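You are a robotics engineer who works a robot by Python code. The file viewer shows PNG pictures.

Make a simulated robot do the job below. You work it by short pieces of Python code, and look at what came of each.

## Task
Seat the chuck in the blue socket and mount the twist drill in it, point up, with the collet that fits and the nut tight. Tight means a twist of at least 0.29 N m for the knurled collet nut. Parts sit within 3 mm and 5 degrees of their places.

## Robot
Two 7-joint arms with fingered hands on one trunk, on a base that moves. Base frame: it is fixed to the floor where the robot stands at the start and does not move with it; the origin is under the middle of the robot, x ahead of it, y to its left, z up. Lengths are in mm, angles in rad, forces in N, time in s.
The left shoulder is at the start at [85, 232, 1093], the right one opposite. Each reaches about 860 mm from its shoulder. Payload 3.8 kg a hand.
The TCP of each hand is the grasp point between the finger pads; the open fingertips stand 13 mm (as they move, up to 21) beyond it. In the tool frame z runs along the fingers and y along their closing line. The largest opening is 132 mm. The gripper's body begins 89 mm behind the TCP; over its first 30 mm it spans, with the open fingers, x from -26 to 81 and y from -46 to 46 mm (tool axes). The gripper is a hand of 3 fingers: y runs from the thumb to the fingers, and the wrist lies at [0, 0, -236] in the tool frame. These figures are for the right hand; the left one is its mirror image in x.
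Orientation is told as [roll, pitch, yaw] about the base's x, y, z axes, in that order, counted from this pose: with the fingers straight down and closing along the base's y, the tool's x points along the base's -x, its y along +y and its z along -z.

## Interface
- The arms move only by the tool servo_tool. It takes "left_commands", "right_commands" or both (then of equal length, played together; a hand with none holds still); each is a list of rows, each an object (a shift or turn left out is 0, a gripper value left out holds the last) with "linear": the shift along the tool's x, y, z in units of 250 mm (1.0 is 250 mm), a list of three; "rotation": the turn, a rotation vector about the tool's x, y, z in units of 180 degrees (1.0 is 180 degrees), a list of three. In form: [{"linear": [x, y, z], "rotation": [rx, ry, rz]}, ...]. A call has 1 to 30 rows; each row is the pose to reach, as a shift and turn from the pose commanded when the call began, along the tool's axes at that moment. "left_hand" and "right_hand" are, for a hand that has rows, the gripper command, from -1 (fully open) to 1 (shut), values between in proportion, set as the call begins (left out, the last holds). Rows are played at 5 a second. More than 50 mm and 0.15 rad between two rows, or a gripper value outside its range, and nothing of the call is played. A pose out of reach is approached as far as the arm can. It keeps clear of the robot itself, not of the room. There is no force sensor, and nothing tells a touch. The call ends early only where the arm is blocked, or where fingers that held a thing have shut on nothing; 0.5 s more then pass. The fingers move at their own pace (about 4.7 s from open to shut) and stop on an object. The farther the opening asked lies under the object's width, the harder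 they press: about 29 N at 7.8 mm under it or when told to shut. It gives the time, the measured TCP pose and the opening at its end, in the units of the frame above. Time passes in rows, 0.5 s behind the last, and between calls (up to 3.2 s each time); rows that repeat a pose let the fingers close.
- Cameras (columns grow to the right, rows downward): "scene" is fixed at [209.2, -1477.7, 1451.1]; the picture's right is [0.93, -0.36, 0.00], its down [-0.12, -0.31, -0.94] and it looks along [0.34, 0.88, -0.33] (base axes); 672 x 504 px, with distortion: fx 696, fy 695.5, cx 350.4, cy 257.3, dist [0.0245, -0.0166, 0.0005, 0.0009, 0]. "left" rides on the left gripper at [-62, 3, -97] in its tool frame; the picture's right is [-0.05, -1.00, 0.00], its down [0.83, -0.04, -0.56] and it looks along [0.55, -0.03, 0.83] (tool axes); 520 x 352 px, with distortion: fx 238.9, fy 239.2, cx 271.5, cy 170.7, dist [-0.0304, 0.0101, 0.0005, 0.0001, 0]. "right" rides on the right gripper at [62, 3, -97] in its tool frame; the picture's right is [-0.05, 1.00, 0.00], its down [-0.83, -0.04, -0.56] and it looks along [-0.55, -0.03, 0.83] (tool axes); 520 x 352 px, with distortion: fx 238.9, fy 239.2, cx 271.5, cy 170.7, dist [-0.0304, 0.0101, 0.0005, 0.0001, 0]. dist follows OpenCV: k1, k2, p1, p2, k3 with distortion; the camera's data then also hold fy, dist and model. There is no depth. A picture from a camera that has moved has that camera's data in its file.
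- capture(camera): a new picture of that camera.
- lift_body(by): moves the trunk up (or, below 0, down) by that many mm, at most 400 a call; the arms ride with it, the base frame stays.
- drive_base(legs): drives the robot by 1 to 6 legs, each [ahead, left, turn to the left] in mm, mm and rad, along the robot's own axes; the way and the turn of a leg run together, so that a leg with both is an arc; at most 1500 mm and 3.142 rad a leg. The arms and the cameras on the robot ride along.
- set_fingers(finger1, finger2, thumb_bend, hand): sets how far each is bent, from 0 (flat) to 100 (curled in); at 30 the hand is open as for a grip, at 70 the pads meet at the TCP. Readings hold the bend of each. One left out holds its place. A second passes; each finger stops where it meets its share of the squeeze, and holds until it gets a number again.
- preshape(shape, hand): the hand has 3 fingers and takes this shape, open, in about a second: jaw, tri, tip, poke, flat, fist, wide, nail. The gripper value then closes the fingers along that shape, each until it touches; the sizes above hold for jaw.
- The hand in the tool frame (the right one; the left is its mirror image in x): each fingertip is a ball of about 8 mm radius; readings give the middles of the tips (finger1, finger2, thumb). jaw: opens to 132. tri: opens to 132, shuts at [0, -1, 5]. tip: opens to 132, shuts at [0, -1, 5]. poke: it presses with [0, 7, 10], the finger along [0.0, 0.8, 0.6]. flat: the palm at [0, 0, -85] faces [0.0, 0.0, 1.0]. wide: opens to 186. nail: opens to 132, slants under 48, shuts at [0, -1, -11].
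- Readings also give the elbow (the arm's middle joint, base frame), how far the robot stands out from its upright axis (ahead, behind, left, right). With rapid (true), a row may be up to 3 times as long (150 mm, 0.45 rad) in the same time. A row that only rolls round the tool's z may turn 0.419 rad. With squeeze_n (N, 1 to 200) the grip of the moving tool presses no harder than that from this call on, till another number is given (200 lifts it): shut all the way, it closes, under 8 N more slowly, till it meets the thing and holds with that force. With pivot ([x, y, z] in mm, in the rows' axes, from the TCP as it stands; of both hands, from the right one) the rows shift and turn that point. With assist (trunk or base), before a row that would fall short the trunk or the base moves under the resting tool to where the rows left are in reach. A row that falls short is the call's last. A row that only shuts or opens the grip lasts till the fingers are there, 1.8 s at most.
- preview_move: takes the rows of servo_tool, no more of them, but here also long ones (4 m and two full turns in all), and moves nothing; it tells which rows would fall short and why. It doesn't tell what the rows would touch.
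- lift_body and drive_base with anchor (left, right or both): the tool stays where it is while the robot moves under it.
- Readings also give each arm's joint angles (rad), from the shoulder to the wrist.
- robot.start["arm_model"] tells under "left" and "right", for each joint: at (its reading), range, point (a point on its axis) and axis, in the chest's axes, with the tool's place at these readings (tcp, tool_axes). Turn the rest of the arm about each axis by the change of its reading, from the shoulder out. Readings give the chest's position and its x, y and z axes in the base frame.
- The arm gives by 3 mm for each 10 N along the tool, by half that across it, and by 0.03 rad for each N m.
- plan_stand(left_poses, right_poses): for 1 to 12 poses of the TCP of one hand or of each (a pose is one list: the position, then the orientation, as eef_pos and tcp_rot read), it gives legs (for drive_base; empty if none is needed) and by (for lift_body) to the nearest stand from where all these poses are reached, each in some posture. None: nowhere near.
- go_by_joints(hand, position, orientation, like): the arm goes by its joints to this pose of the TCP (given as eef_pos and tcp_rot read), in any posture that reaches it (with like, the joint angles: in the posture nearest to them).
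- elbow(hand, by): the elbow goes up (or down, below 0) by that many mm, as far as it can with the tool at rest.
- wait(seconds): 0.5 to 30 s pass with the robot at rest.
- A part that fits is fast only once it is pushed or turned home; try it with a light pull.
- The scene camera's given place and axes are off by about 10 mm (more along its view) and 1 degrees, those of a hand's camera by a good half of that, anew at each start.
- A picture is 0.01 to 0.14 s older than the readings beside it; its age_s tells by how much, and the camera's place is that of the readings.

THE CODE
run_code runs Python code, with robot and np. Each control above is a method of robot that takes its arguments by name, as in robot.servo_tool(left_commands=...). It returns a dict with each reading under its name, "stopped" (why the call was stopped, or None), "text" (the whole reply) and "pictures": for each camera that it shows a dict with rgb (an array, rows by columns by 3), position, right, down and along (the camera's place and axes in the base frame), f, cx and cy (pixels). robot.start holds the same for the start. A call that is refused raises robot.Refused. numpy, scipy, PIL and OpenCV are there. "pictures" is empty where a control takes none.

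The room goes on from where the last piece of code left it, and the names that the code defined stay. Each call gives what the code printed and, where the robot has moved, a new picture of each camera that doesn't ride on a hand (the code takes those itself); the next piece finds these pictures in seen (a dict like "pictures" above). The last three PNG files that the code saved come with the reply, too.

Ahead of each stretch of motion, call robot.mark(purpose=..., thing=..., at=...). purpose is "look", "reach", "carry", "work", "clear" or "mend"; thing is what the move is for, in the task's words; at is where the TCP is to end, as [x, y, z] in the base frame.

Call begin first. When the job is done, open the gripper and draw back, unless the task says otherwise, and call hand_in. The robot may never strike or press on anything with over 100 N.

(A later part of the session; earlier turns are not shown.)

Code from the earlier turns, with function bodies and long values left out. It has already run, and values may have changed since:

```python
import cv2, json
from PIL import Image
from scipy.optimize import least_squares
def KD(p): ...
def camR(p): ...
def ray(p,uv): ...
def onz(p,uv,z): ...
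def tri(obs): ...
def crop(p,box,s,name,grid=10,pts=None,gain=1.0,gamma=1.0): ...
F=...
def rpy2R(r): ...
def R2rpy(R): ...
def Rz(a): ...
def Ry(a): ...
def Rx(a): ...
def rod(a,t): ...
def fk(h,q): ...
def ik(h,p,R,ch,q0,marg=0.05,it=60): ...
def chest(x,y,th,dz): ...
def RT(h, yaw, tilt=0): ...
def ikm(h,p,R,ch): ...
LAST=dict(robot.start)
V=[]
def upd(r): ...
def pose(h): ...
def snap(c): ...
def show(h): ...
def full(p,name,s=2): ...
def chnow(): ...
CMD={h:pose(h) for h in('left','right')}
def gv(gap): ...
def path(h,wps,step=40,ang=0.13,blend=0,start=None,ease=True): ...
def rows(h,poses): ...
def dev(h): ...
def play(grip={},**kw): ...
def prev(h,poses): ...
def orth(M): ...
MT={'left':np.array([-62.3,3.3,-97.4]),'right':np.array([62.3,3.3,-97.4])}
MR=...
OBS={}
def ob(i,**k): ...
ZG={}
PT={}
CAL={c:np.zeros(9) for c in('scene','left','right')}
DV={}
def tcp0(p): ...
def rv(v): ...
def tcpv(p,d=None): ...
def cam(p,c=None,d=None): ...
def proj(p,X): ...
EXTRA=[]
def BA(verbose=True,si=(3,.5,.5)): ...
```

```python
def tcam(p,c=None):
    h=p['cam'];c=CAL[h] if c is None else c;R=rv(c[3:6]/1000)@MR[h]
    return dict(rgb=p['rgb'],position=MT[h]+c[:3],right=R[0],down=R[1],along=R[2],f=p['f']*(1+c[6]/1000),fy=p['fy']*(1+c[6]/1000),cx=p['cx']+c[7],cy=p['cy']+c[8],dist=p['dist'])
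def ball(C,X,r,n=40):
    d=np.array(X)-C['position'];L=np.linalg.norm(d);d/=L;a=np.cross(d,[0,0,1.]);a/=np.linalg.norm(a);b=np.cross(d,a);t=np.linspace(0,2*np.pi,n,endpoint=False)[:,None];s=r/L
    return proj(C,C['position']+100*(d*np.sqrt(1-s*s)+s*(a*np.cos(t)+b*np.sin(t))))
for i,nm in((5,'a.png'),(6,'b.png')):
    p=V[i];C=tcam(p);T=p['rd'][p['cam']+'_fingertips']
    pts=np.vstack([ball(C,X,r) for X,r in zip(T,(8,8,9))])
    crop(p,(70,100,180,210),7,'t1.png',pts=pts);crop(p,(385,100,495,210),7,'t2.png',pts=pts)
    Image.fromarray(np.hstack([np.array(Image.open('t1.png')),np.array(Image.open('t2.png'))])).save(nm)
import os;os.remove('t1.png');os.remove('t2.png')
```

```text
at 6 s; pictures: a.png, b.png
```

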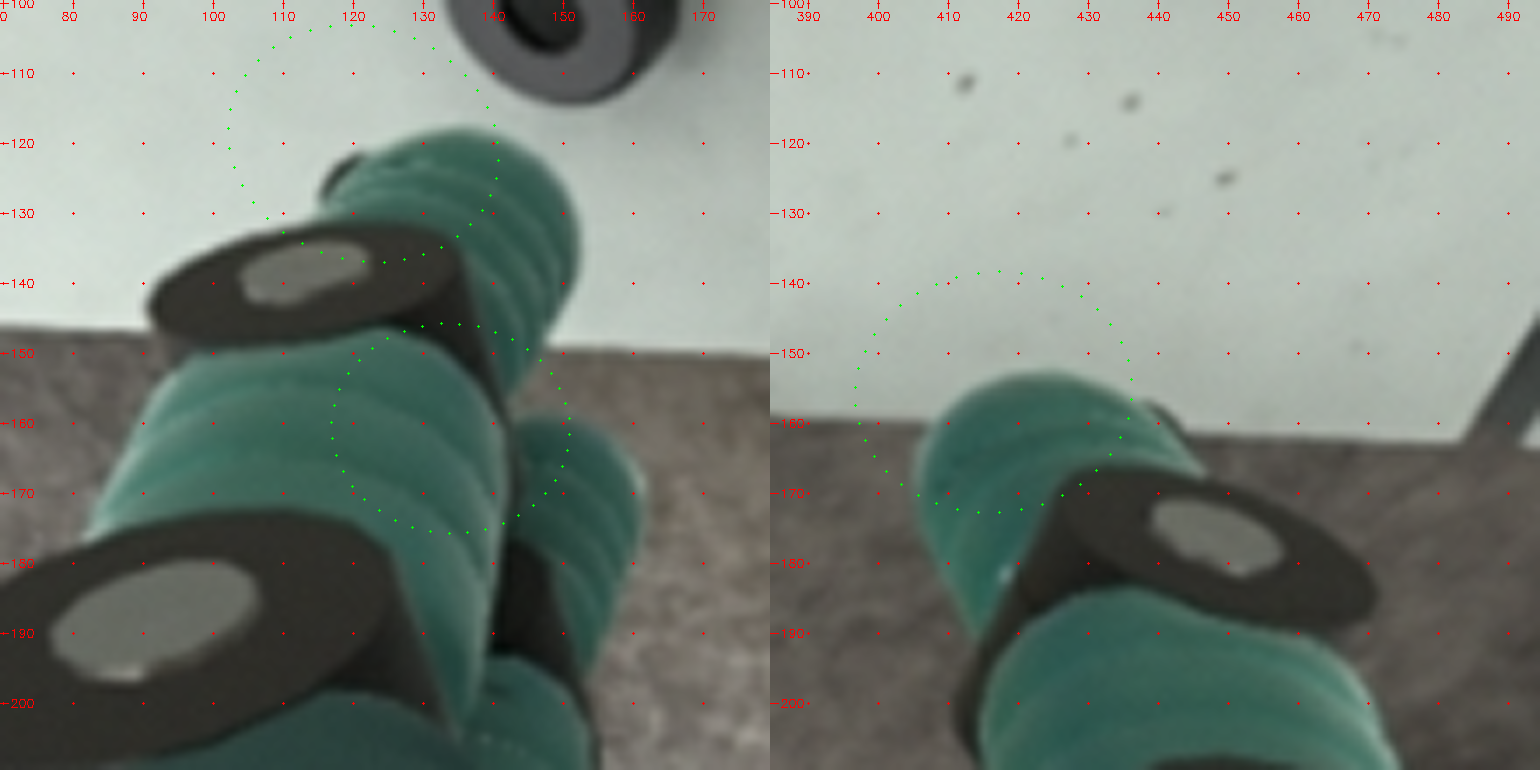

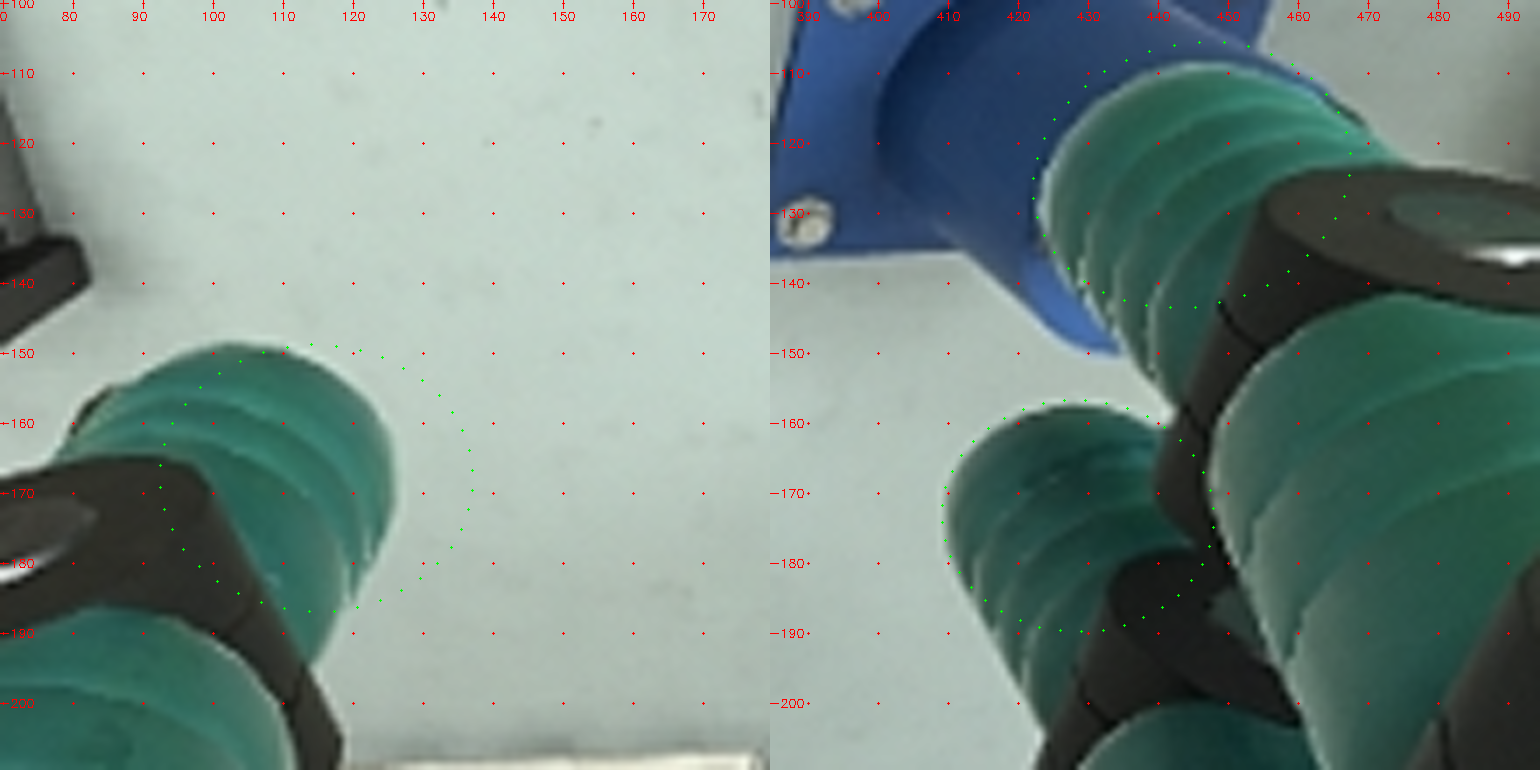

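```python
TS={'left':[([-12,74,5],8,[(136,117.8),(145,121),(150.5,127.5),(152.3,135)]),([12,74,5],8,[(149,159.2),(156,161.7),(161.8,171)]),([0,-75,4],8.9,[(423,152.7),(413,155.5),(407,161),(405.2,168)])],
'right':[([12,74,5],8,[(446,108.5),(435,112),(426,120),(423,130)]),([-12,74,5],8,[(428,157.3),(417,160.5),(409.7,172)]),([0,-75,4],8.9,[(104,148.4),(115,151.5),(123,159),(126,169)])]}
def mkf(h,p):
    def fn(c):
        C=tcam(p,c);out=[]
        for X,r,uvs in TS[h]:
            for uv in uvs:
                o,d=ray(C,uv);out.append((np.linalg.norm(np.cross(np.array(X)-o,d))-r)/0.7)
        return np.array(out)
    return fn
EXTRA[:]=[('left',mkf('left',V[5])),('right',mkf('right',V[6]))]
BA(False)
for h,fn in EXTRA:print(fn(CAL[h])*.7)
from scipy import ndimage as ndi
def specks(p):
    if 'sp' in p:return p['sp']
    a=p['rgb'].astype(float);g=a.mean(2);G=lambda s:cv2.GaussianBlur(g,(0,0),s)
    d=(G(2.5)-G(.9))/G(2.5);med=cv2.medianBlur(p['rgb'],9).astype(float);m=med.mean(2)
    sat=(med.max(2)-med.min(2))/m.clip(1);ok=(m>110)&(sat<.17)&(med[...,0]-med[...,1]<6)
    rng=ndi.maximum_filter(m,11)-ndi.minimum_filter(m,11);ok=ndi.binary_erosion(ok&(rng<14),iterations=3)&(ndi.maximum_filter(G(.7),9)-m<16)
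    out=[]
    for y,x in zip(*np.nonzero((d==ndi.maximum_filter(d,5))&(d>.022)&ok)):
        sx=(d[y,x-1]-d[y,x+1])/2/(d[y,x-1]+d[y,x+1]-2*d[y,x]);sy=(d[y-1,x]-d[y+1,x])/2/(d[y-1,x]+d[y+1,x]-2*d[y,x]);out.append((x+sx,y+sy))
    p['sp']=np.array(out).reshape(-1,2);return p['sp']
def match(ids,tol=2.0):
    for i in ids:
        for k in [k for k in OBS if k[0]==i and k[1][:2]=='_s']:del OBS[k]
    for i in ids:
        C=cam(V[i])
        for uv in specks(V[i]):
            X=onz(C,uv,ZB)
            if not(X[0]>495+.11*(X[1]+400) and X[0]<1130 and -860<X[1]<60) or ray(C,uv)[1][2]>-.2:continue
            ns=[n for n in PT if n[:2]=='_s']
            if ns:
                XX=np.array([PT[n] for n in ns]);XX[:,2]=ZB;e=np.linalg.norm(proj(C,XX)-uv,axis=1)+100*(np.linalg.norm(XX-X,axis=1)>15);j=e.argmin()
            if ns and e[j]<tol:OBS[(i,ns[j])]=uv
            elif not ns or e[j]>2*tol:n='_s%d'%len(ns);PT[n]=X;OBS[(i,n)]=uv
match([3,5,4,6,2,0])
for k in [k for k in OBS if len(k[1])==2 and k[1][0]=='_']:del OBS[k]
BA()
```

```text
scene [-13.8   2.2  -6.2 -13.3  15.4 -10.    0.3   0.    0. ] sd [5.1 4.1 4.  2.6 3.5 3.2 2.8 0.5 0.5]
left [-1.9  6.5 -3.8 -1.2 -1.9  2.4  1.2 -0.1 -0.1] sd [0.7 0.6 0.7 4.1 2.7 2.4 2.5 0.4 0.5]
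right [-8.2  1.1 11.3 -4.5  2.5 -0.4  1.7 -0.3  0.1] sd [0.6 0.5 0.6 2.9 2.2 2.  2.3 0.4 0.5]
bench 858.1678150667651
[-0.53  -0.11  -0.002  0.149  0.118  0.446  0.329 -0.288 -0.007  0.212  0.005]
[-0.634 -0.514 -0.147  0.167  0.194  0.204 -0.241  0.229  0.131 -0.077 -0.083]
scene [-13.7   3.2  -3.4 -11.2  15.1 -10.2  -0.1   0.   -0. ] sd [3.3 3.7 2.8 1.6 2.5 1.6 2.8 0.5 0.5]
left [-1.9  6.6 -3.8 -1.7 -2.3  2.4  0.8 -0.1 -0.1] sd [0.6 0.5 0.6 2.8 2.1 2.  2.3 0.4 0.4]
right [-8.2  1.2 11.4 -3.8  3.3 -0.2  1.2 -0.4  0.1] sd [0.6 0.5 0.6 2.3 1.9 1.8 2.1 0.4 0.4]
0 scene 28 med 0.21 [] []
2 right 34 med 0.19 [-0.2  0.4 -0.   0.5  0.3  0.2] [('blkC', 1.3)]
3 left 27 med 0.14 [-0.4 -0.2  0.  -0.3 -0.2  0.5] []
4 right 37 med 0.18 [ 0.2  0.  -0.5 -1.   0.5 -0.2] []
5 left 34 med 0.13 [-0.1 -0.1 -0.2  0.1  0.1 -0.3] []
6 right 33 med 0.14 [ 0.4 -0.1  0.7  0.6 -0.6 -0.4] []
{'sock': [693.5, -365.3, 958.5], 'nut': [628.1, -157.1, 884.2], 'chuck': [738.9, -128.7, 1028.7], 'key1': [689.5, -397.5, 968.0], 'key2': [696.6, -333.1, 968.0], 'plA': [631.0, -433.8, 862.9], 'plB': [647.5, -285.3, 862.9], 'plC': [739.0, -445.4, 862.9], 'stA': [689.8, -168.7, 958.5], 'stB': [699.1, -79.7, 958.5], 'stC': [779.3, -177.6, 958.5], 'c1': [742.6, -557.2, 903.9], 'c2': [737.0, -612.2, 903.9], 'c3': [731.0, -667.2, 903.9], 'blkA': [690.7, -758.8, 898.3], 'blkB': [697.9, -694.4, 898.3], 'drillb': [724.2, -732.5, 898.3], 'blkC': [750.3, -765.3, 898.3], 'blkD': [756.9, -700.5, 898.3], 'rkA': [717.0, -519.9, 873.8], 'tip': [723.2, -732.1, 1002.2], 'rkB': [776.1, -526.1, 873.8], 'plD': [754.7, -297.0, 862.9]}
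bench 858.714360627895
at 6 s; pictures: none, as the robot has not moved
```

```python
robot.mark(purpose='reach',thing='chuck',at=[739,-129,1010])
play(left=path('left',[([739,-128.7,1066],RT('left',-0.11))]),grip={'left':gv(66)})
a=snap('left');full(a,'a.png');print(a['id'],tcp0(a)[0])
```

```text
t 7.8 stop None left [738.9, -127.4, 1066.1] [0.001, 0.0, -0.112] gap 65.8 [[-12.8, 41.3, 5.2], [12.2, 40.8, 5.1], [0.2, -41.9, 3.7]] q [1.808, 1.274, -1.299, 1.752, -1.293, 1.646, -0.674]
   cmd [ 739.  -128.7 1066. ] dev [-0.1  1.3  0.1] [ 0.001 -0.    -0.002]
8 [ 739.588 -127.218 1066.516]
at 8 s; pictures: scene, a.png
```

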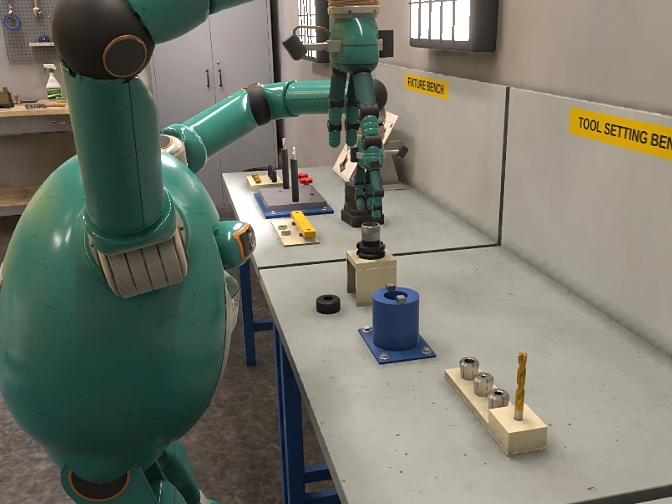

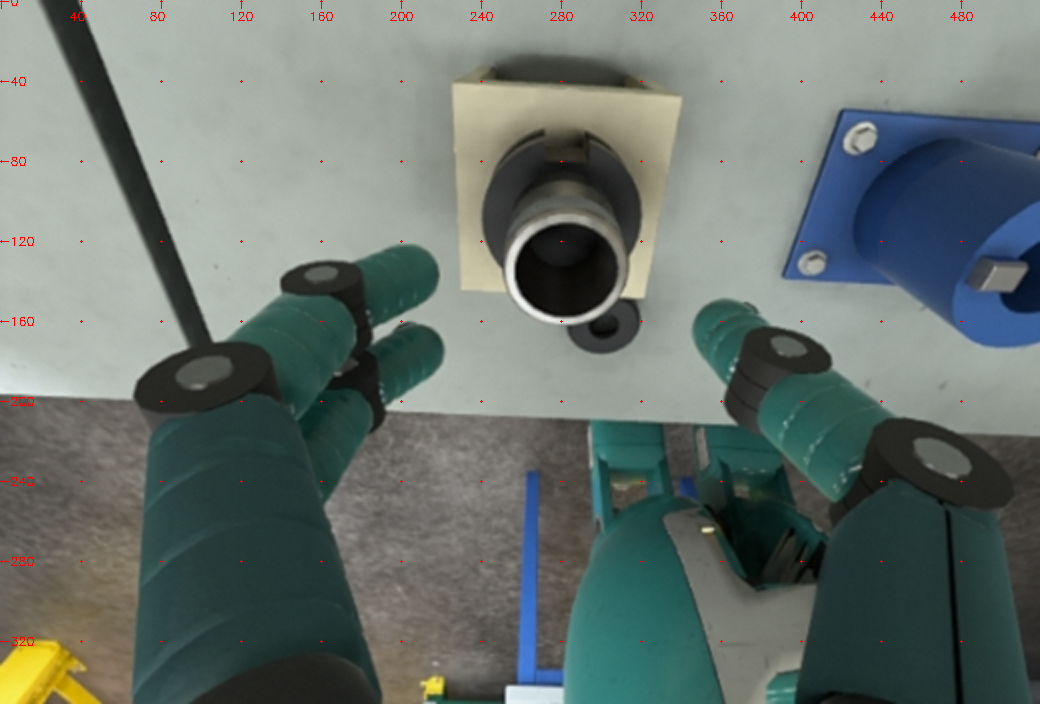

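```python
def circ(c,r,n=60,a0=0,a1=2*np.pi,ax=None):
    t=np.linspace(a0,a1,n,endpoint=False);X=np.c_[r*np.cos(t),r*np.sin(t),0*t]
    if ax is not None:X=X@ax.T
    return X+np.array(c)
C=cam(V[8]);nm=[n for n in PT if n[0]!='_']
crop(V[8],(215,25,350,185),7,'a.png',pts=proj(C,np.array([PT[n] for n in nm])),gamma=.6)
crop(V[8],(380,45,520,180),7,'b.png',pts=proj(C,np.array([PT[n] for n in nm])))
```

```text
at 8 s; pictures: a.png, b.png
```

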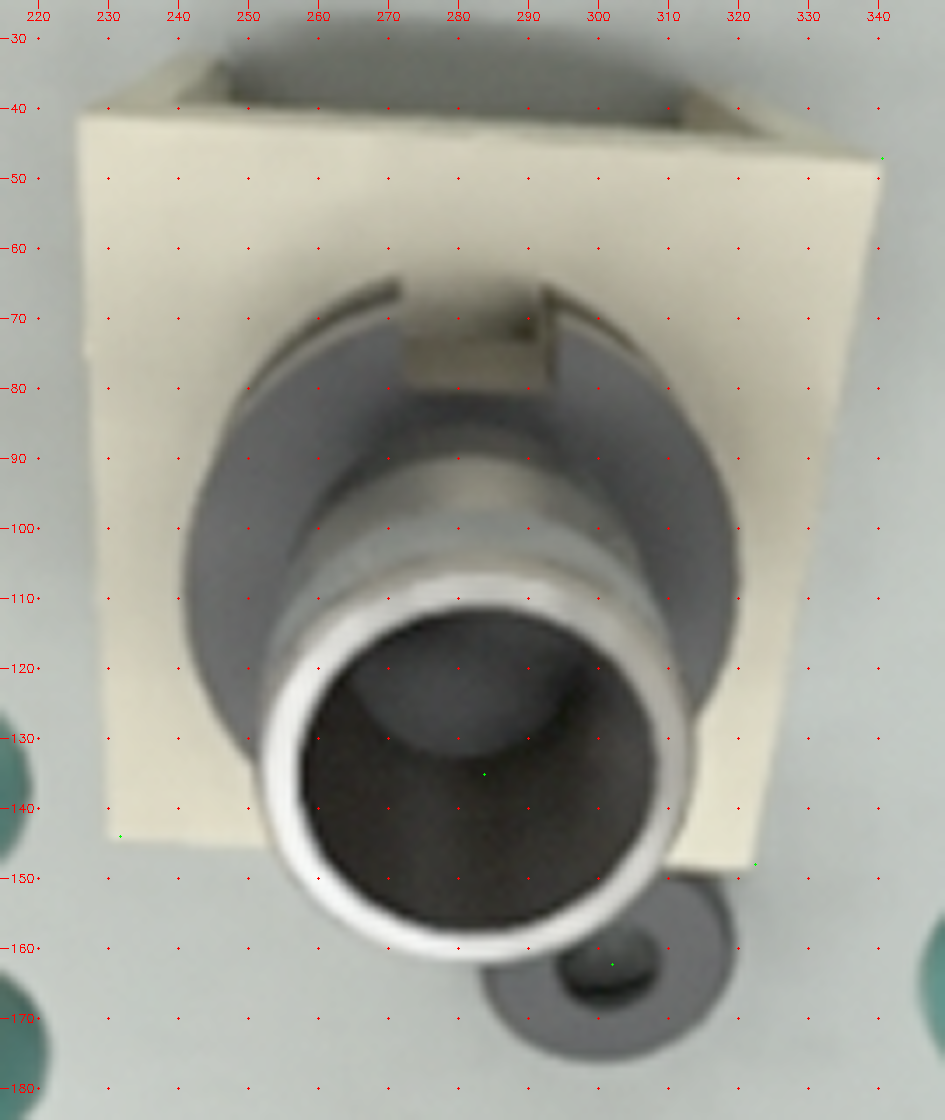

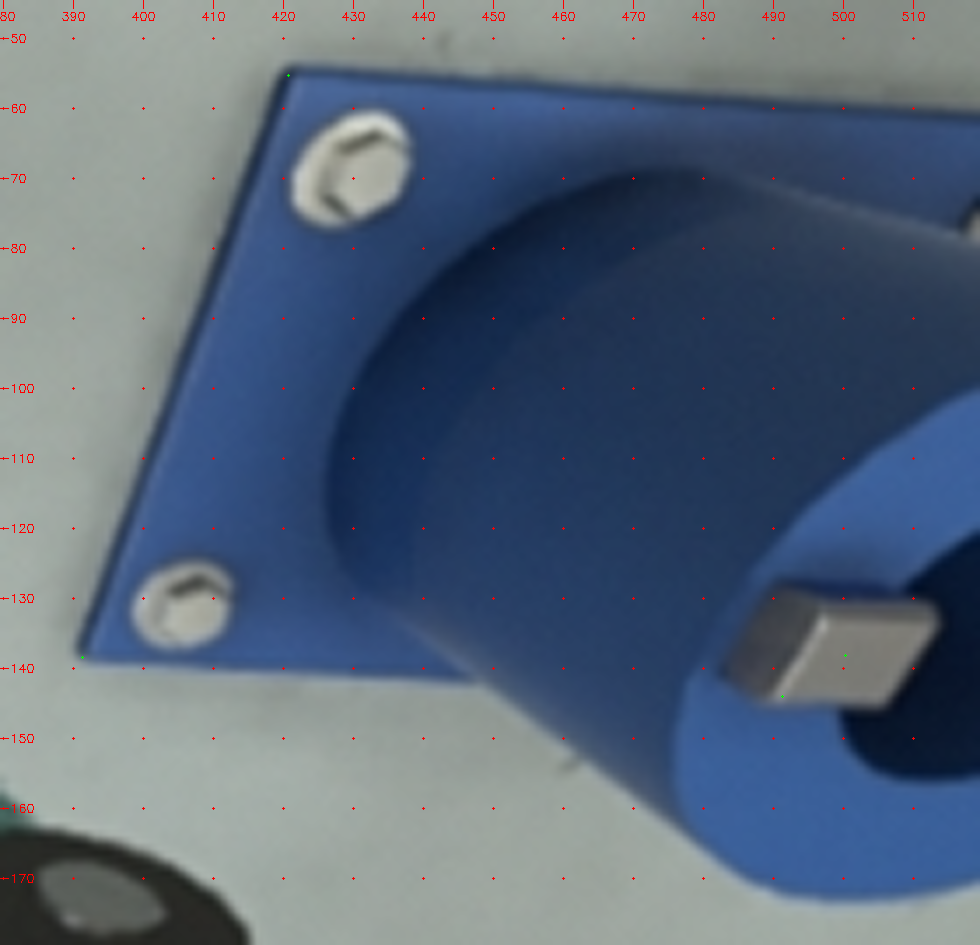

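```python
ob(8,stA=(322.2,149),stB=(229.8,144.6),stC=(340.7,48),stD=(225.7,41.5),plD=(421,55.3),plB=(391.4,138.8),key2=(501.4,138.1),nut=(301.3,162.3))
def edges(C,c,r,pol,arcs=((0,360),),w=3,ax=None,chan=None,dn=6):
    t=np.radians(np.concatenate([np.arange(a,b,dn) for a,b in arcs]));U=np.c_[np.cos(t),np.sin(t),0*t];T=np.c_[-np.sin(t),np.cos(t),0*t]
    if ax is not None:U=U@ax.T;T=T@ax.T
    X=np.array(c)+r*U;u=proj(C,X);tg=proj(C,X+.1*T)-u;n=np.c_[tg[:,1],-tg[:,0]];n/=np.linalg.norm(n,axis=1)[:,None];n*=np.sign(((proj(C,X+.1*U)-u)*n).sum(1))[:,None]
    return srch(C,u,n,pol,w,chan)
def srch(C,u,n,pol,w=3,chan=None):
    g=C['rgb'].astype(float);g=g.mean(2) if chan is None else g@np.array(chan,float)
    s=np.arange(-w-1,w+1.01,.1);Q=u[:,None]+s[None,:,None]*n[:,None]
    v=ndi.map_coordinates(g,[Q[...,1],Q[...,0]],order=3,mode='nearest');d=ndi.gaussian_filter1d(v,4,axis=1,order=1)[:,10:-10];d=d*pol if pol else abs(d)
    j=d.argmax(1);ok=(j>0)&(j<d.shape[1]-1)&(d.max(1)>.3*np.median(d.max(1)))&(u[:,0]>2)&(u[:,1]>2)&(u[:,0]<g.shape[1]-3)&(u[:,1]<g.shape[0]-3)
    return (u+s[10:-10][j][:,None]*n)[ok]
def rays(C,uv):
    K,D=KD(C);x=cv2.undistortPoints(np.array(uv,float).reshape(-1,1,2),K,D)[:,0];d=np.c_[x,np.ones(len(x))]@camR(C);return d/np.linalg.norm(d,axis=1)[:,None]
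def fitc(C,c,r,pol,arcs=((0,360),),w=3,fixr=False,chan=None):
    c=np.array(c,float)
    for ww in (w,1.5):
        E=edges(C,c,r,pol,arcs,ww,chan=chan);d=rays(C,E);o=C['position']
        def f(x):
            z,rr=(x[2],r) if fixr else (c[2],x[2]);X=o+d*((z-o[2])/d[:,2])[:,None];return np.linalg.norm(X[:,:2]-x[:2],axis=1)-rr
        s=least_squares(f,[c[0],c[1],c[2] if fixr else r],loss='soft_l1',f_scale=.15)
        c[:2]=s.x[:2]
        if fixr:c[2]=s.x[2]
        else:r=s.x[2]
    return c,r,np.median(abs(s.fun)),E
def obc(i,n,r,pol=1,**k):
    C=cam(V[i]);c,r,e,E=fitc(C,PT[n],r,pol,**k);OBS[(i,n)]=proj(C,c)[0];print(i,n,c.round(2),'r',round(r,2),'e',round(e,2),len(E))
obc(8,'chuck',16);obc(5,'chuck',16);obc(3,'sock',22.3);obc(5,'sock',22.3)
BA(False);match([8]);BA()
obc(8,'chuck',16);obc(5,'chuck',16);obc(3,'sock',22.3);obc(5,'sock',22.3)
C=cam(V[8])
print(fitc(C,[*PT['chuck'][:2],987],31.5,1,arcs=((55,125),(235,305)),fixr=True)[:3])
for i,uvs in((8,[(272,69.5),(294.3,70.6),(272.5,80),(293.5,81)]),(5,[(39,12.8),(53,13.6),(36.5,6.5),(51,7.2),(73,64),(60.3,63.7),(58,58.5),(71,59.5)])):
    for uv in uvs:print(i,Rz(.108)@(onz(cam(V[i]),uv,987)-PT['chuck']))
for uv in [(214,66.5),(230.5,67.3),(214.5,81.3),(230.8,82),(280.2,69.8),(297,70.5),(279.7,84.2),(295.8,85)]:print(Rz(.108)@(onz(cam(V[3]),uv,PT['key1'][2])-PT['sock']))
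```

```text
8 chuck [ 738.3  -128.03 1028.7 ] r 16.47 e 0.05 60
5 chuck [ 738.82 -128.31 1028.7 ] r 16.16 e 0.09 60
3 sock [ 692.98 -365.27  958.5 ] r 22.39 e 0.06 55
5 sock [ 693.07 -365.3   958.5 ] r 22.31 e 0.05 52
scene [-14.    3.8  -3.7 -11.7  14.8 -10.   -0.5   0.   -0. ] sd [3.  3.6 2.7 1.6 2.1 1.5 2.7 0.5 0.5]
left [-1.8  6.4 -3.6 -1.5 -0.9  2.5 -0.7 -0.1 -0.2] sd [0.6 0.5 0.6 2.5 1.8 1.7 2.1 0.4 0.4]
right [-8.1  1.1 11.4 -3.3  2.4 -0.5  0.7 -0.4  0.2] sd [0.6 0.5 0.6 2.2 1.8 1.6 2.1 0.4 0.4]
bench 859.1974986057555
scene [-13.9   3.8  -3.6 -11.7  14.9 -10.2  -0.4   0.   -0. ] sd [3.  3.6 2.7 1.6 2.1 1.5 2.7 0.5 0.5]
left [-1.8  6.4 -3.5 -0.9 -1.3  2.5 -0.8 -0.1 -0.1] sd [0.6 0.5 0.6 2.4 1.8 1.7 2.1 0.4 0.4]
right [-8.1  1.1 11.4 -3.5  2.5 -0.6  0.7 -0.4  0.1] sd [0.6 0.5 0.6 2.2 1.8 1.6 2.1 0.4 0.4]
0 scene 28 med 0.23 [] []
2 right 34 med 0.19 [-0.2  0.3  0.2  0.6  0.3  0.3] [('blkC', 1.3)]
3 left 28 med 0.13 [-0.3 -0.   0.2 -0.4 -0.   0.5] []
4 right 37 med 0.18 [ 0.2  0.1 -0.6 -1.   0.5 -0.3] []
5 left 35 med 0.13 [-0.1 -0.1  0.2  0.7  0.  -0.3] []
6 right 33 med 0.14 [ 0.4 -0.1  0.6  0.6 -0.6 -0.5] []
8 left 9 med 0.17 [-0.1 -0.2 -0.8 -0.5 -0.  -0.1] []
{'sock': [693.1, -365.1, 959.3], 'nut': [628.2, -156.4, 884.7], 'chuck': [738.9, -128.2, 1029.5], 'key1': [689.5, -397.2, 968.7], 'key2': [696.8, -332.9, 968.7], 'plA': [630.9, -433.4, 863.7], 'plB': [647.4, -285.0, 863.7], 'plC': [738.9, -445.0, 863.7], 'stA': [689.6, -168.3, 959.4], 'stB': [699.2, -78.7, 959.4], 'stC': [778.6, -177.7, 959.4], 'c1': [742.5, -556.8, 904.4], 'c2': [736.8, -611.7, 904.4], 'c3': [730.8, -666.7, 904.4], 'blkA': [690.5, -758.3, 898.7], 'blkB': [697.8, -693.9, 898.7], 'drillb': [724.1, -732.0, 898.7], 'blkC': [750.1, -764.8, 898.7], 'blkD': [756.8, -700.1, 898.7], 'rkA': [716.9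, -519.5, 874.4], 'tip': [723.0, -731.7, 1002.7], 'rkB': [775.9, -525.6, 874.4], 'plD': [754.6, -296.7, 863.7]}
bench 859.2008733165206
8 chuck [ 738.94 -128.24 1029.52] r 16.28 e 0.05 60
5 chuck [ 738.89 -128.12 1029.52] r 16.17 e 0.07 60
3 sock [ 693.05 -365.05  959.33] r 22.34 e 0.05 55
5 sock [ 693.07 -365.04  959.33] r 22.3 e 0.07 52
(array([ 738.962, -128.223,  983.794]), 31.5, np.float64(0.0310515229411763))
8 [ 31.105   8.266 -42.519]
8 [ 31.197  -7.588 -42.519]
8 [ 23.948   7.526 -42.519]
8 [ 24.045  -7.74  -42.519]
5 [ 23.982   5.531 -42.519]
5 [ 23.902  -9.848 -42.519]
5 [ 29.79    5.392 -42.519]
5 [ 29.857 -10.373 -42.519]
5 [-28.715 -10.854 -42.519]
5 [-28.963   4.986 -42.519]
5 [-23.022   5.228 -42.519]
5 [-23.562 -10.471 -42.519]
[ 6.925 39.885  9.33 ]
[ 6.861 24.041  9.33 ]
[-6.901 40.515  9.33 ]
[-6.895 24.358  9.33 ]
[  6.729 -23.903   9.33 ]
[  6.868 -40.205   9.33 ]
[ -6.843 -24.302   9.33 ]
[ -6.854 -40.428   9.33 ]
at 8 s; pictures: none, as the robot has not moved
```

```python
CMD['left']=(CMD['left'][0]+[.4,1.1,-.2],CMD['left'][1])
Rg=RT('left',-0.11);pg=np.array([*PT['chuck'][:2],1013])-1.35*Rg[:,1]
robot.mark(purpose='reach',thing='chuck',at=pg.tolist())
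play(left=path('left',[(pg,Rg)],step=22),grip={'left':gv(52)})
play(left=[CMD['left']]*2,grip={'left':1})
a=snap('left');full(a,'a.png');print(a['id'],tcp0(a)[0],LAST['left_bend'])
```

```text
t 9.0 stop None left [737.9, -131.0, 1013.7] [0.0, 0.001, -0.11] gap 51.2 [[-11.9, 33.6, 5.1], [11.9, 33.8, 5.2], [0.1, -35.9, 4.0]] q [1.716, 1.26, -1.323, 1.799, -1.367, 1.55, -0.649]
   cmd [ 738.793 -129.568 1013.   ] dev [-0.893 -1.432  0.7  ] [0.    0.001 0.   ]
t 10.6 stop None left [739.3, -130.2, 1012.2] [0.002, 0.001, -0.11] gap 32.7 [[-11.6, 23.6, 4.2], [12.5, 24.1, 4.9], [-0.6, -24.6, 4.2]] q [1.716, 1.26, -1.325, 1.801, -1.368, 1.55, -0.648]
   cmd [ 738.793 -129.568 1013.   ] dev [ 0.507 -0.632 -0.8  ] [ 0.002  0.001 -0.   ]
9 [ 739.332 -130.303 1012.619] [61.0, 60.0, 60.0]
at 11 s; pictures: scene, a.png
```

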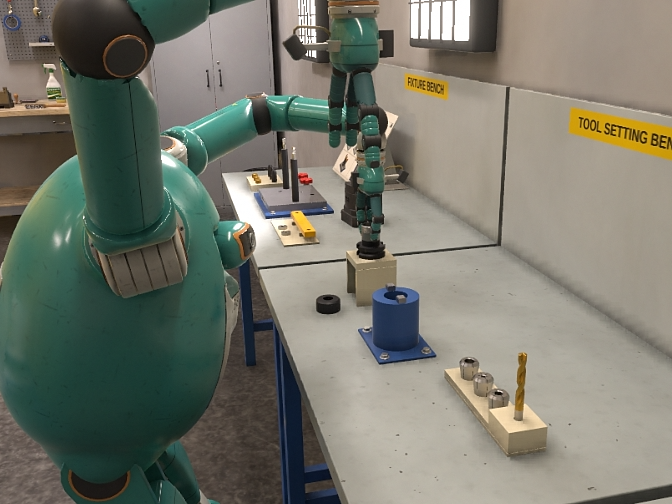

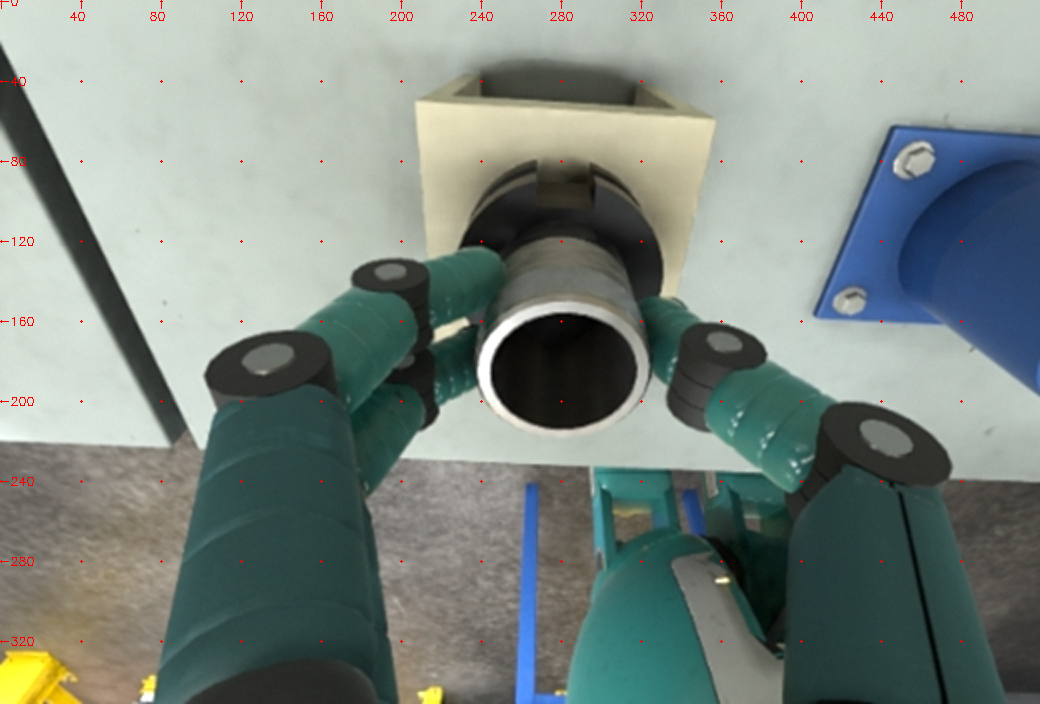

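```python
def inhand(p,c0,r,pol=1,**k):
    c,r,e,E=fitc(tcam(p),c0,r,pol,fixr=True,**k);return c.round(2),round(e,2),len(E)
print(inhand(V[9],[0,1.5,-17],16.25),inhand(V[9],[0,1.5,29],31.5,arcs=((125,155),(205,260))))
robot.mark(purpose='carry',thing='chuck',at=[693,-365,1013])
play(left=path('left',[(pg+[0,0,20],None,12),(pg+[0,0,122],None,30)]))
a=snap('left');full(a,'a.png');print(a['id'],inhand(a,[0,1.5,-17],16.25),inhand(a,[0,1.5,29],31.5,arcs=((125,155),(205,260))))
s=snap('scene');crop(s,(310,120,440,320),6,'b.png')
```

```text
(array([  0.63,   1.78, -16.64]), np.float64(0.04), 60) (array([ 1.09,  1.59, 29.53]), np.float64(0.04), 15)
t 13.0 stop None left [736.9, -130.8, 1136.6] [0.0, 0.001, -0.11] gap 32.4 [[-11.6, 23.6, 4.2], [12.5, 24.1, 4.9], [-0.6, -24.6, 4.2]] q [1.92, 1.251, -1.248, 1.649, -1.223, 1.792, -0.693]
   cmd [ 738.793 -129.568 1135.   ] dev [-1.893 -1.232  1.6  ] [0.    0.001 0.   ]
10 (array([  0.65,   2.04, -16.15]), np.float64(0.06), 60) (array([ 1.08,  1.51, 29.42]), np.float64(0.05), 15)
at 13 s; pictures: scene, a.png, b.png
```

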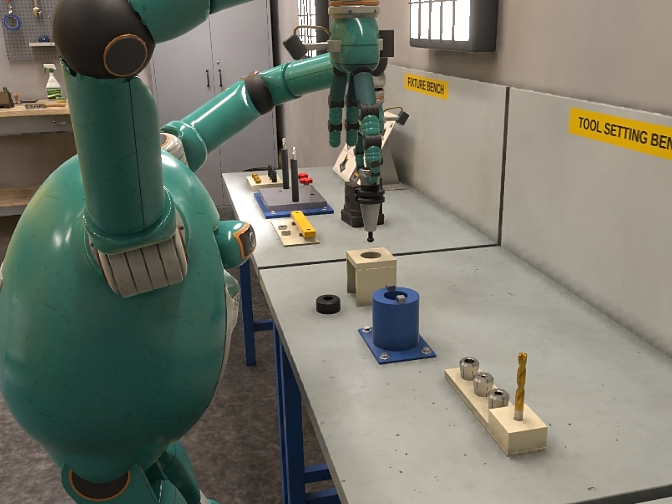

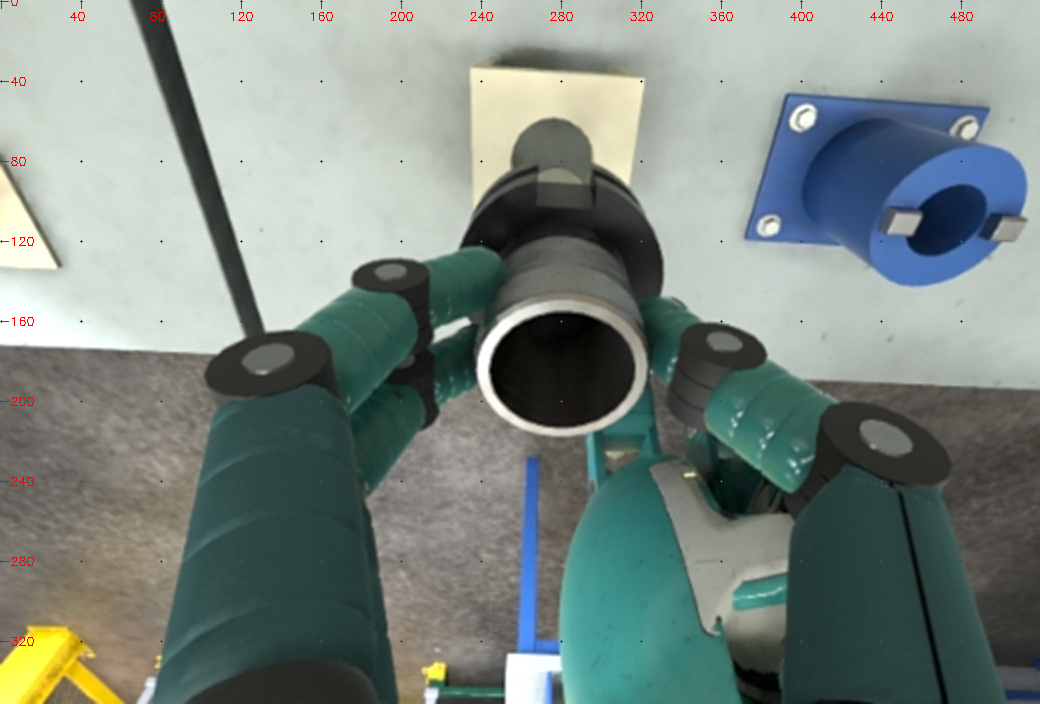

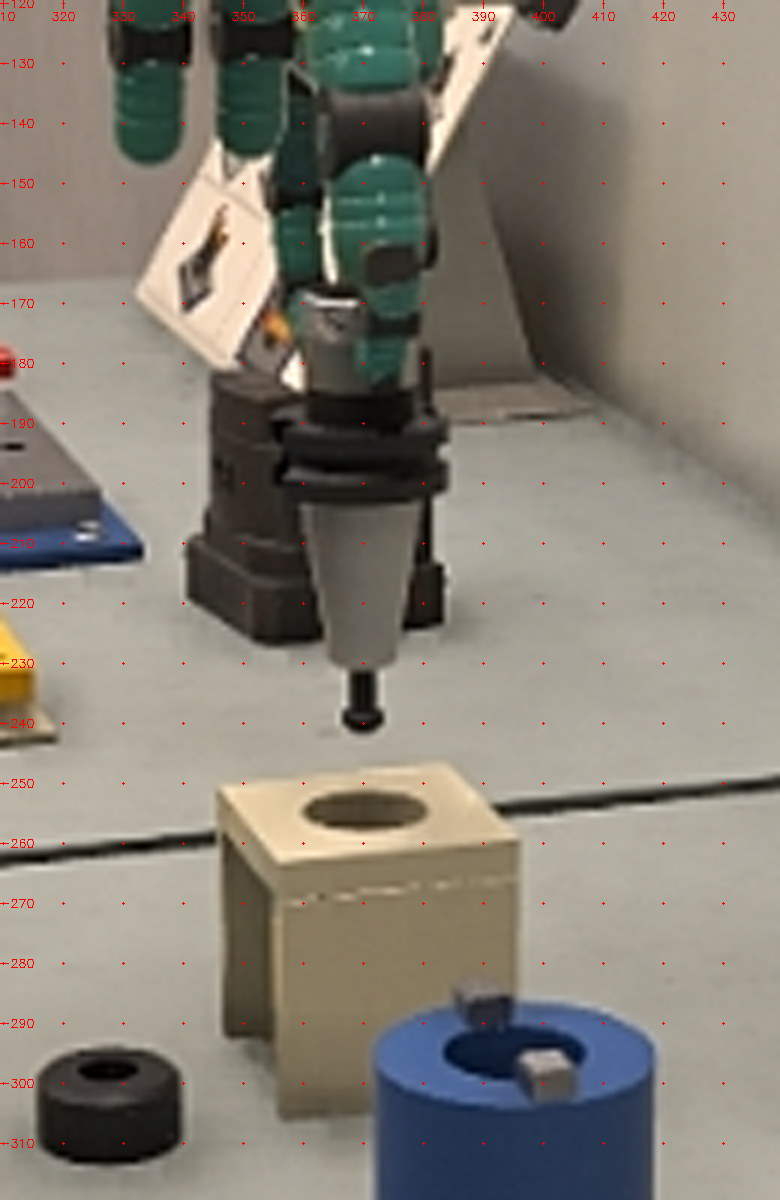

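```python
Rs=RT('left',-0.11+np.pi/2-0.008);ps_=np.array([*PT['sock'][:2],1013])-Rs@[1.2,1.4,0]
play(left=path('left',[(ps_+[0,0,122],Rs),(ps_+[0,0,24],Rs,25)],blend=.8))
a=snap('left');full(a,'a.png');print(a['id'],inhand(a,[0,1.5,-17],16.25),inhand(a,[0,1.5,29],31.5,arcs=((125,155),(205,260))))
def allp(p):return proj(cam(p),np.array([PT[n] for n in PT if n[0]!='_']))
crop(a,(200,30,370,170),7,'c.png',pts=allp(a),gamma=.6)
s=snap('scene');crop(s,(340,200,450,340),8,'b.png',gamma=.7)
```

```text
t 14.8 stop stopped in row 8 (left hand): the held thing left the tool; the commanded pose is now the measured one left [712.3, -264.2, 1136.4] [0.0, -0.002, 0.777] gap 8.0 [[-12.4, 7.5, 3.6], [11.6, 7.7, 3.4], [0.1, -4.3, 0.0]] q [2.072, 0.963, -1.353, 1.614, -1.155, 1.696, 0.45]
   cmd [ 694.63  -364.029 1037.   ] dev [17.67  99.829 99.4  ] [ 0.002 -0.001 -0.676]
t: 14.8
left_eef_pos: [712.3, -264.2, 1136.4]
left_tcp_rot: [0.0, -0.002, 0.777]
left_finger_gap: 8.0
left_shape: jaw
left_bend: [71.0, 71.0, 74.0]
left_fingertips: [[-12.4, 7.5, 3.6], [11.6, 7.7, 3.4], [0.1, -4.3, 0.0]]
left_joint angles: [2.072, 0.963, -1.353, 1.614, -1.155, 1.696, 0.45]
left_elbow: [591.7, 5.0, 1321.3]
right_eef_pos: [501.9, -674.9, 1301.0]
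right_tcp_rot: [-0.001, -0.004, -0.118]
right_finger_gap: 132.0
right_shape: jaw
right_bend: [30.0, 30.0, 30.0]
right_fingertips: [[12.0, 73.5, 4.9], [-12.9, 73.9, 4.7], [-1.0, -75.4, 3.1]]
right_joint angles: [0.375, 2.562, 0.264, 1.635, -0.524, 1.815, 1.944]
right_elbow: [224.2, -731.7, 1442.1]
left joints allow a turn about the tool's z of: [3.491, -3.142]
trunk travel left (down, up): [-466.0, 16.0]
robot x, y, heading: [245.1, -321.5, -0.118]
stands out: [517.0, 280.0, 428.0, 491.0]
chest position: [242.4, -317.0, 1170.6]
chest axes: [[0.9736, -0.1147, -0.1971], [0.117, 0.9931, 0.0003], [0.1957, -0.0234, 0.9804]]
stopped in row 8 (left hand): the held thing left the tool; the commanded pose is now the measured one
12 (array([  0.85,   1.6 , -16.77]), np.float64(0.35), 28) (array([-0.59,  1.89, 23.46]), np.float64(0.2), 5)
at 16 s; pictures: scene, a.png, c.png, b.png
```

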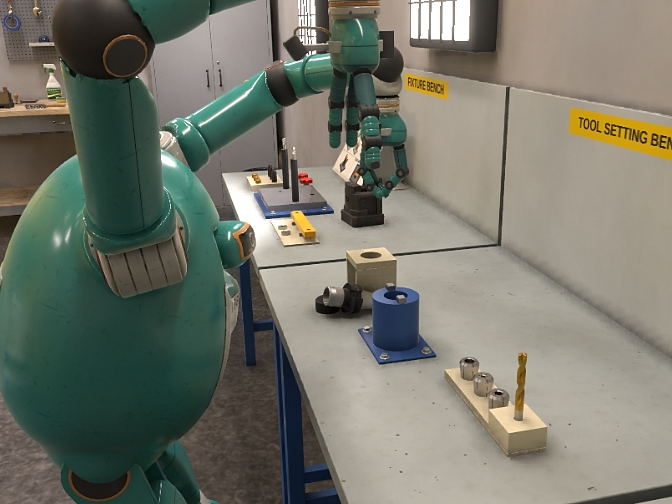

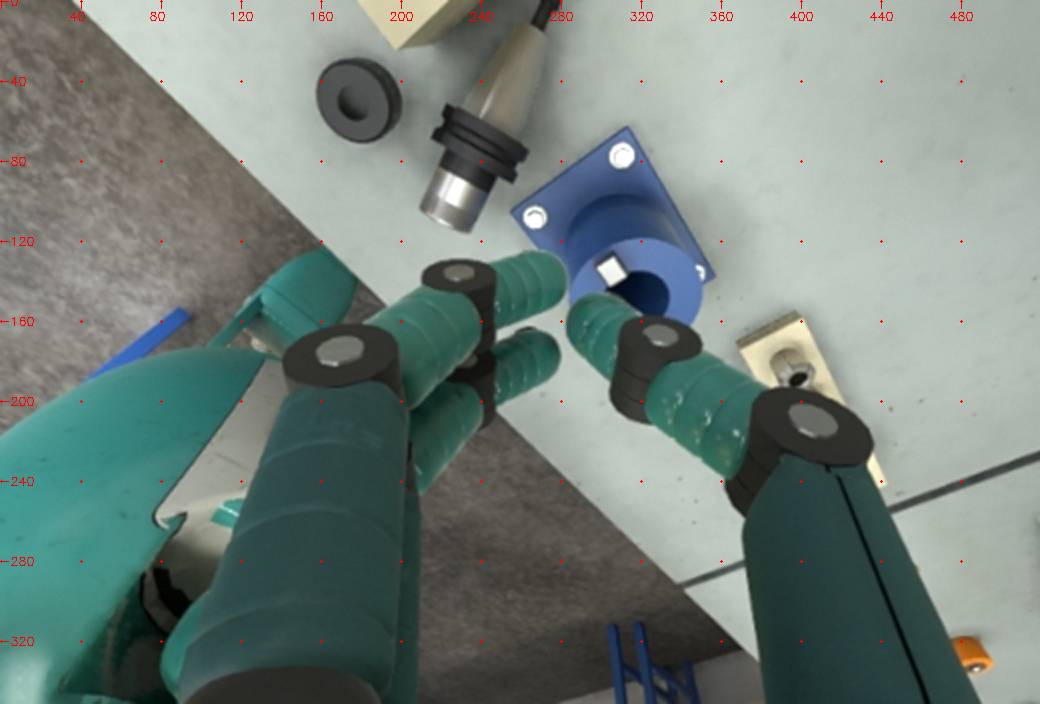

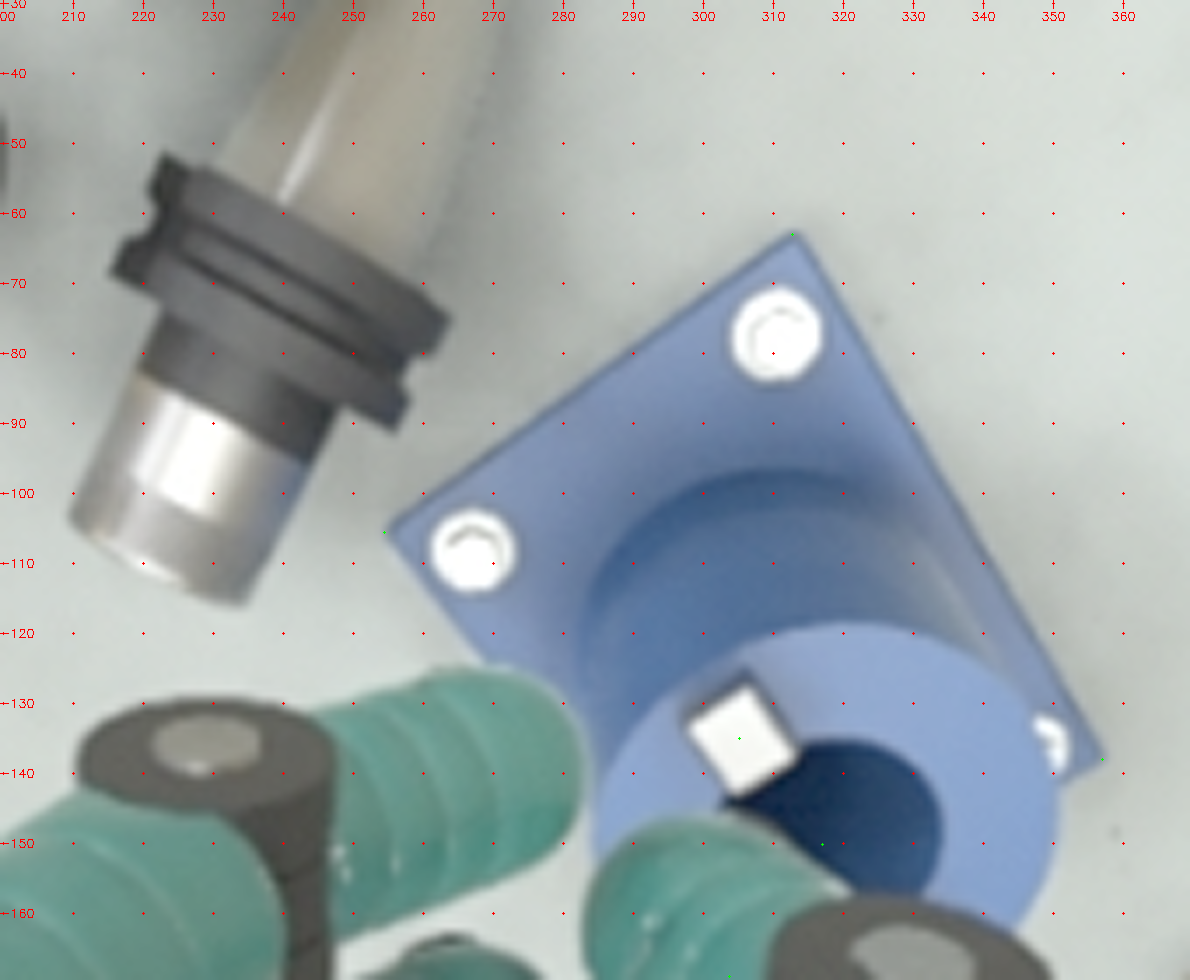

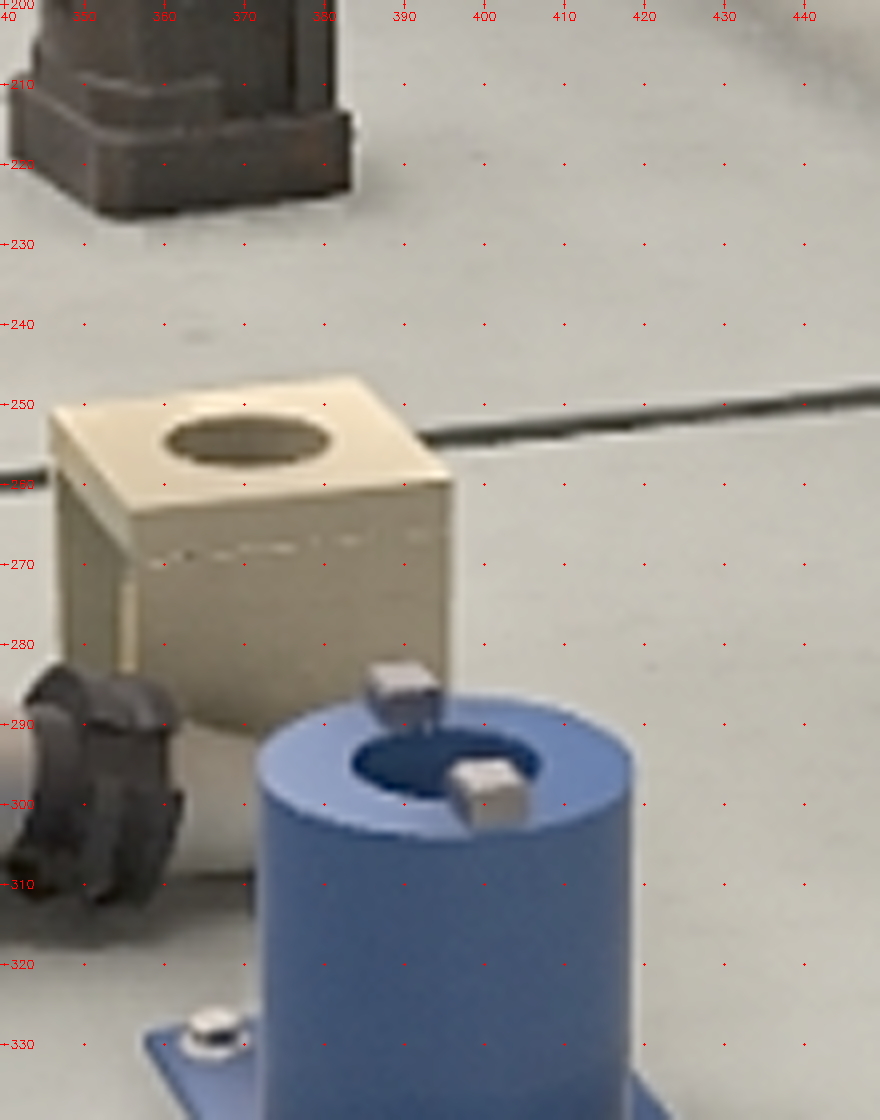

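```python
CMD['left']=tcp0(V[12])
a=snap('left');b=snap('right');s=snap('scene');print(a['id'],CMD['left'][0])
crop(a,(150,0,300,130),8,'a.png',gamma=.6)
crop(s,(305,260,385,330),14,'b.png',gamma=.55)
crop(b,(420,40,520,140),10,'c.png',gamma=.6)
```

```text
14 [ 712.051 -263.655 1136.671]
at 16 s; pictures: a.png, b.png, c.png
```

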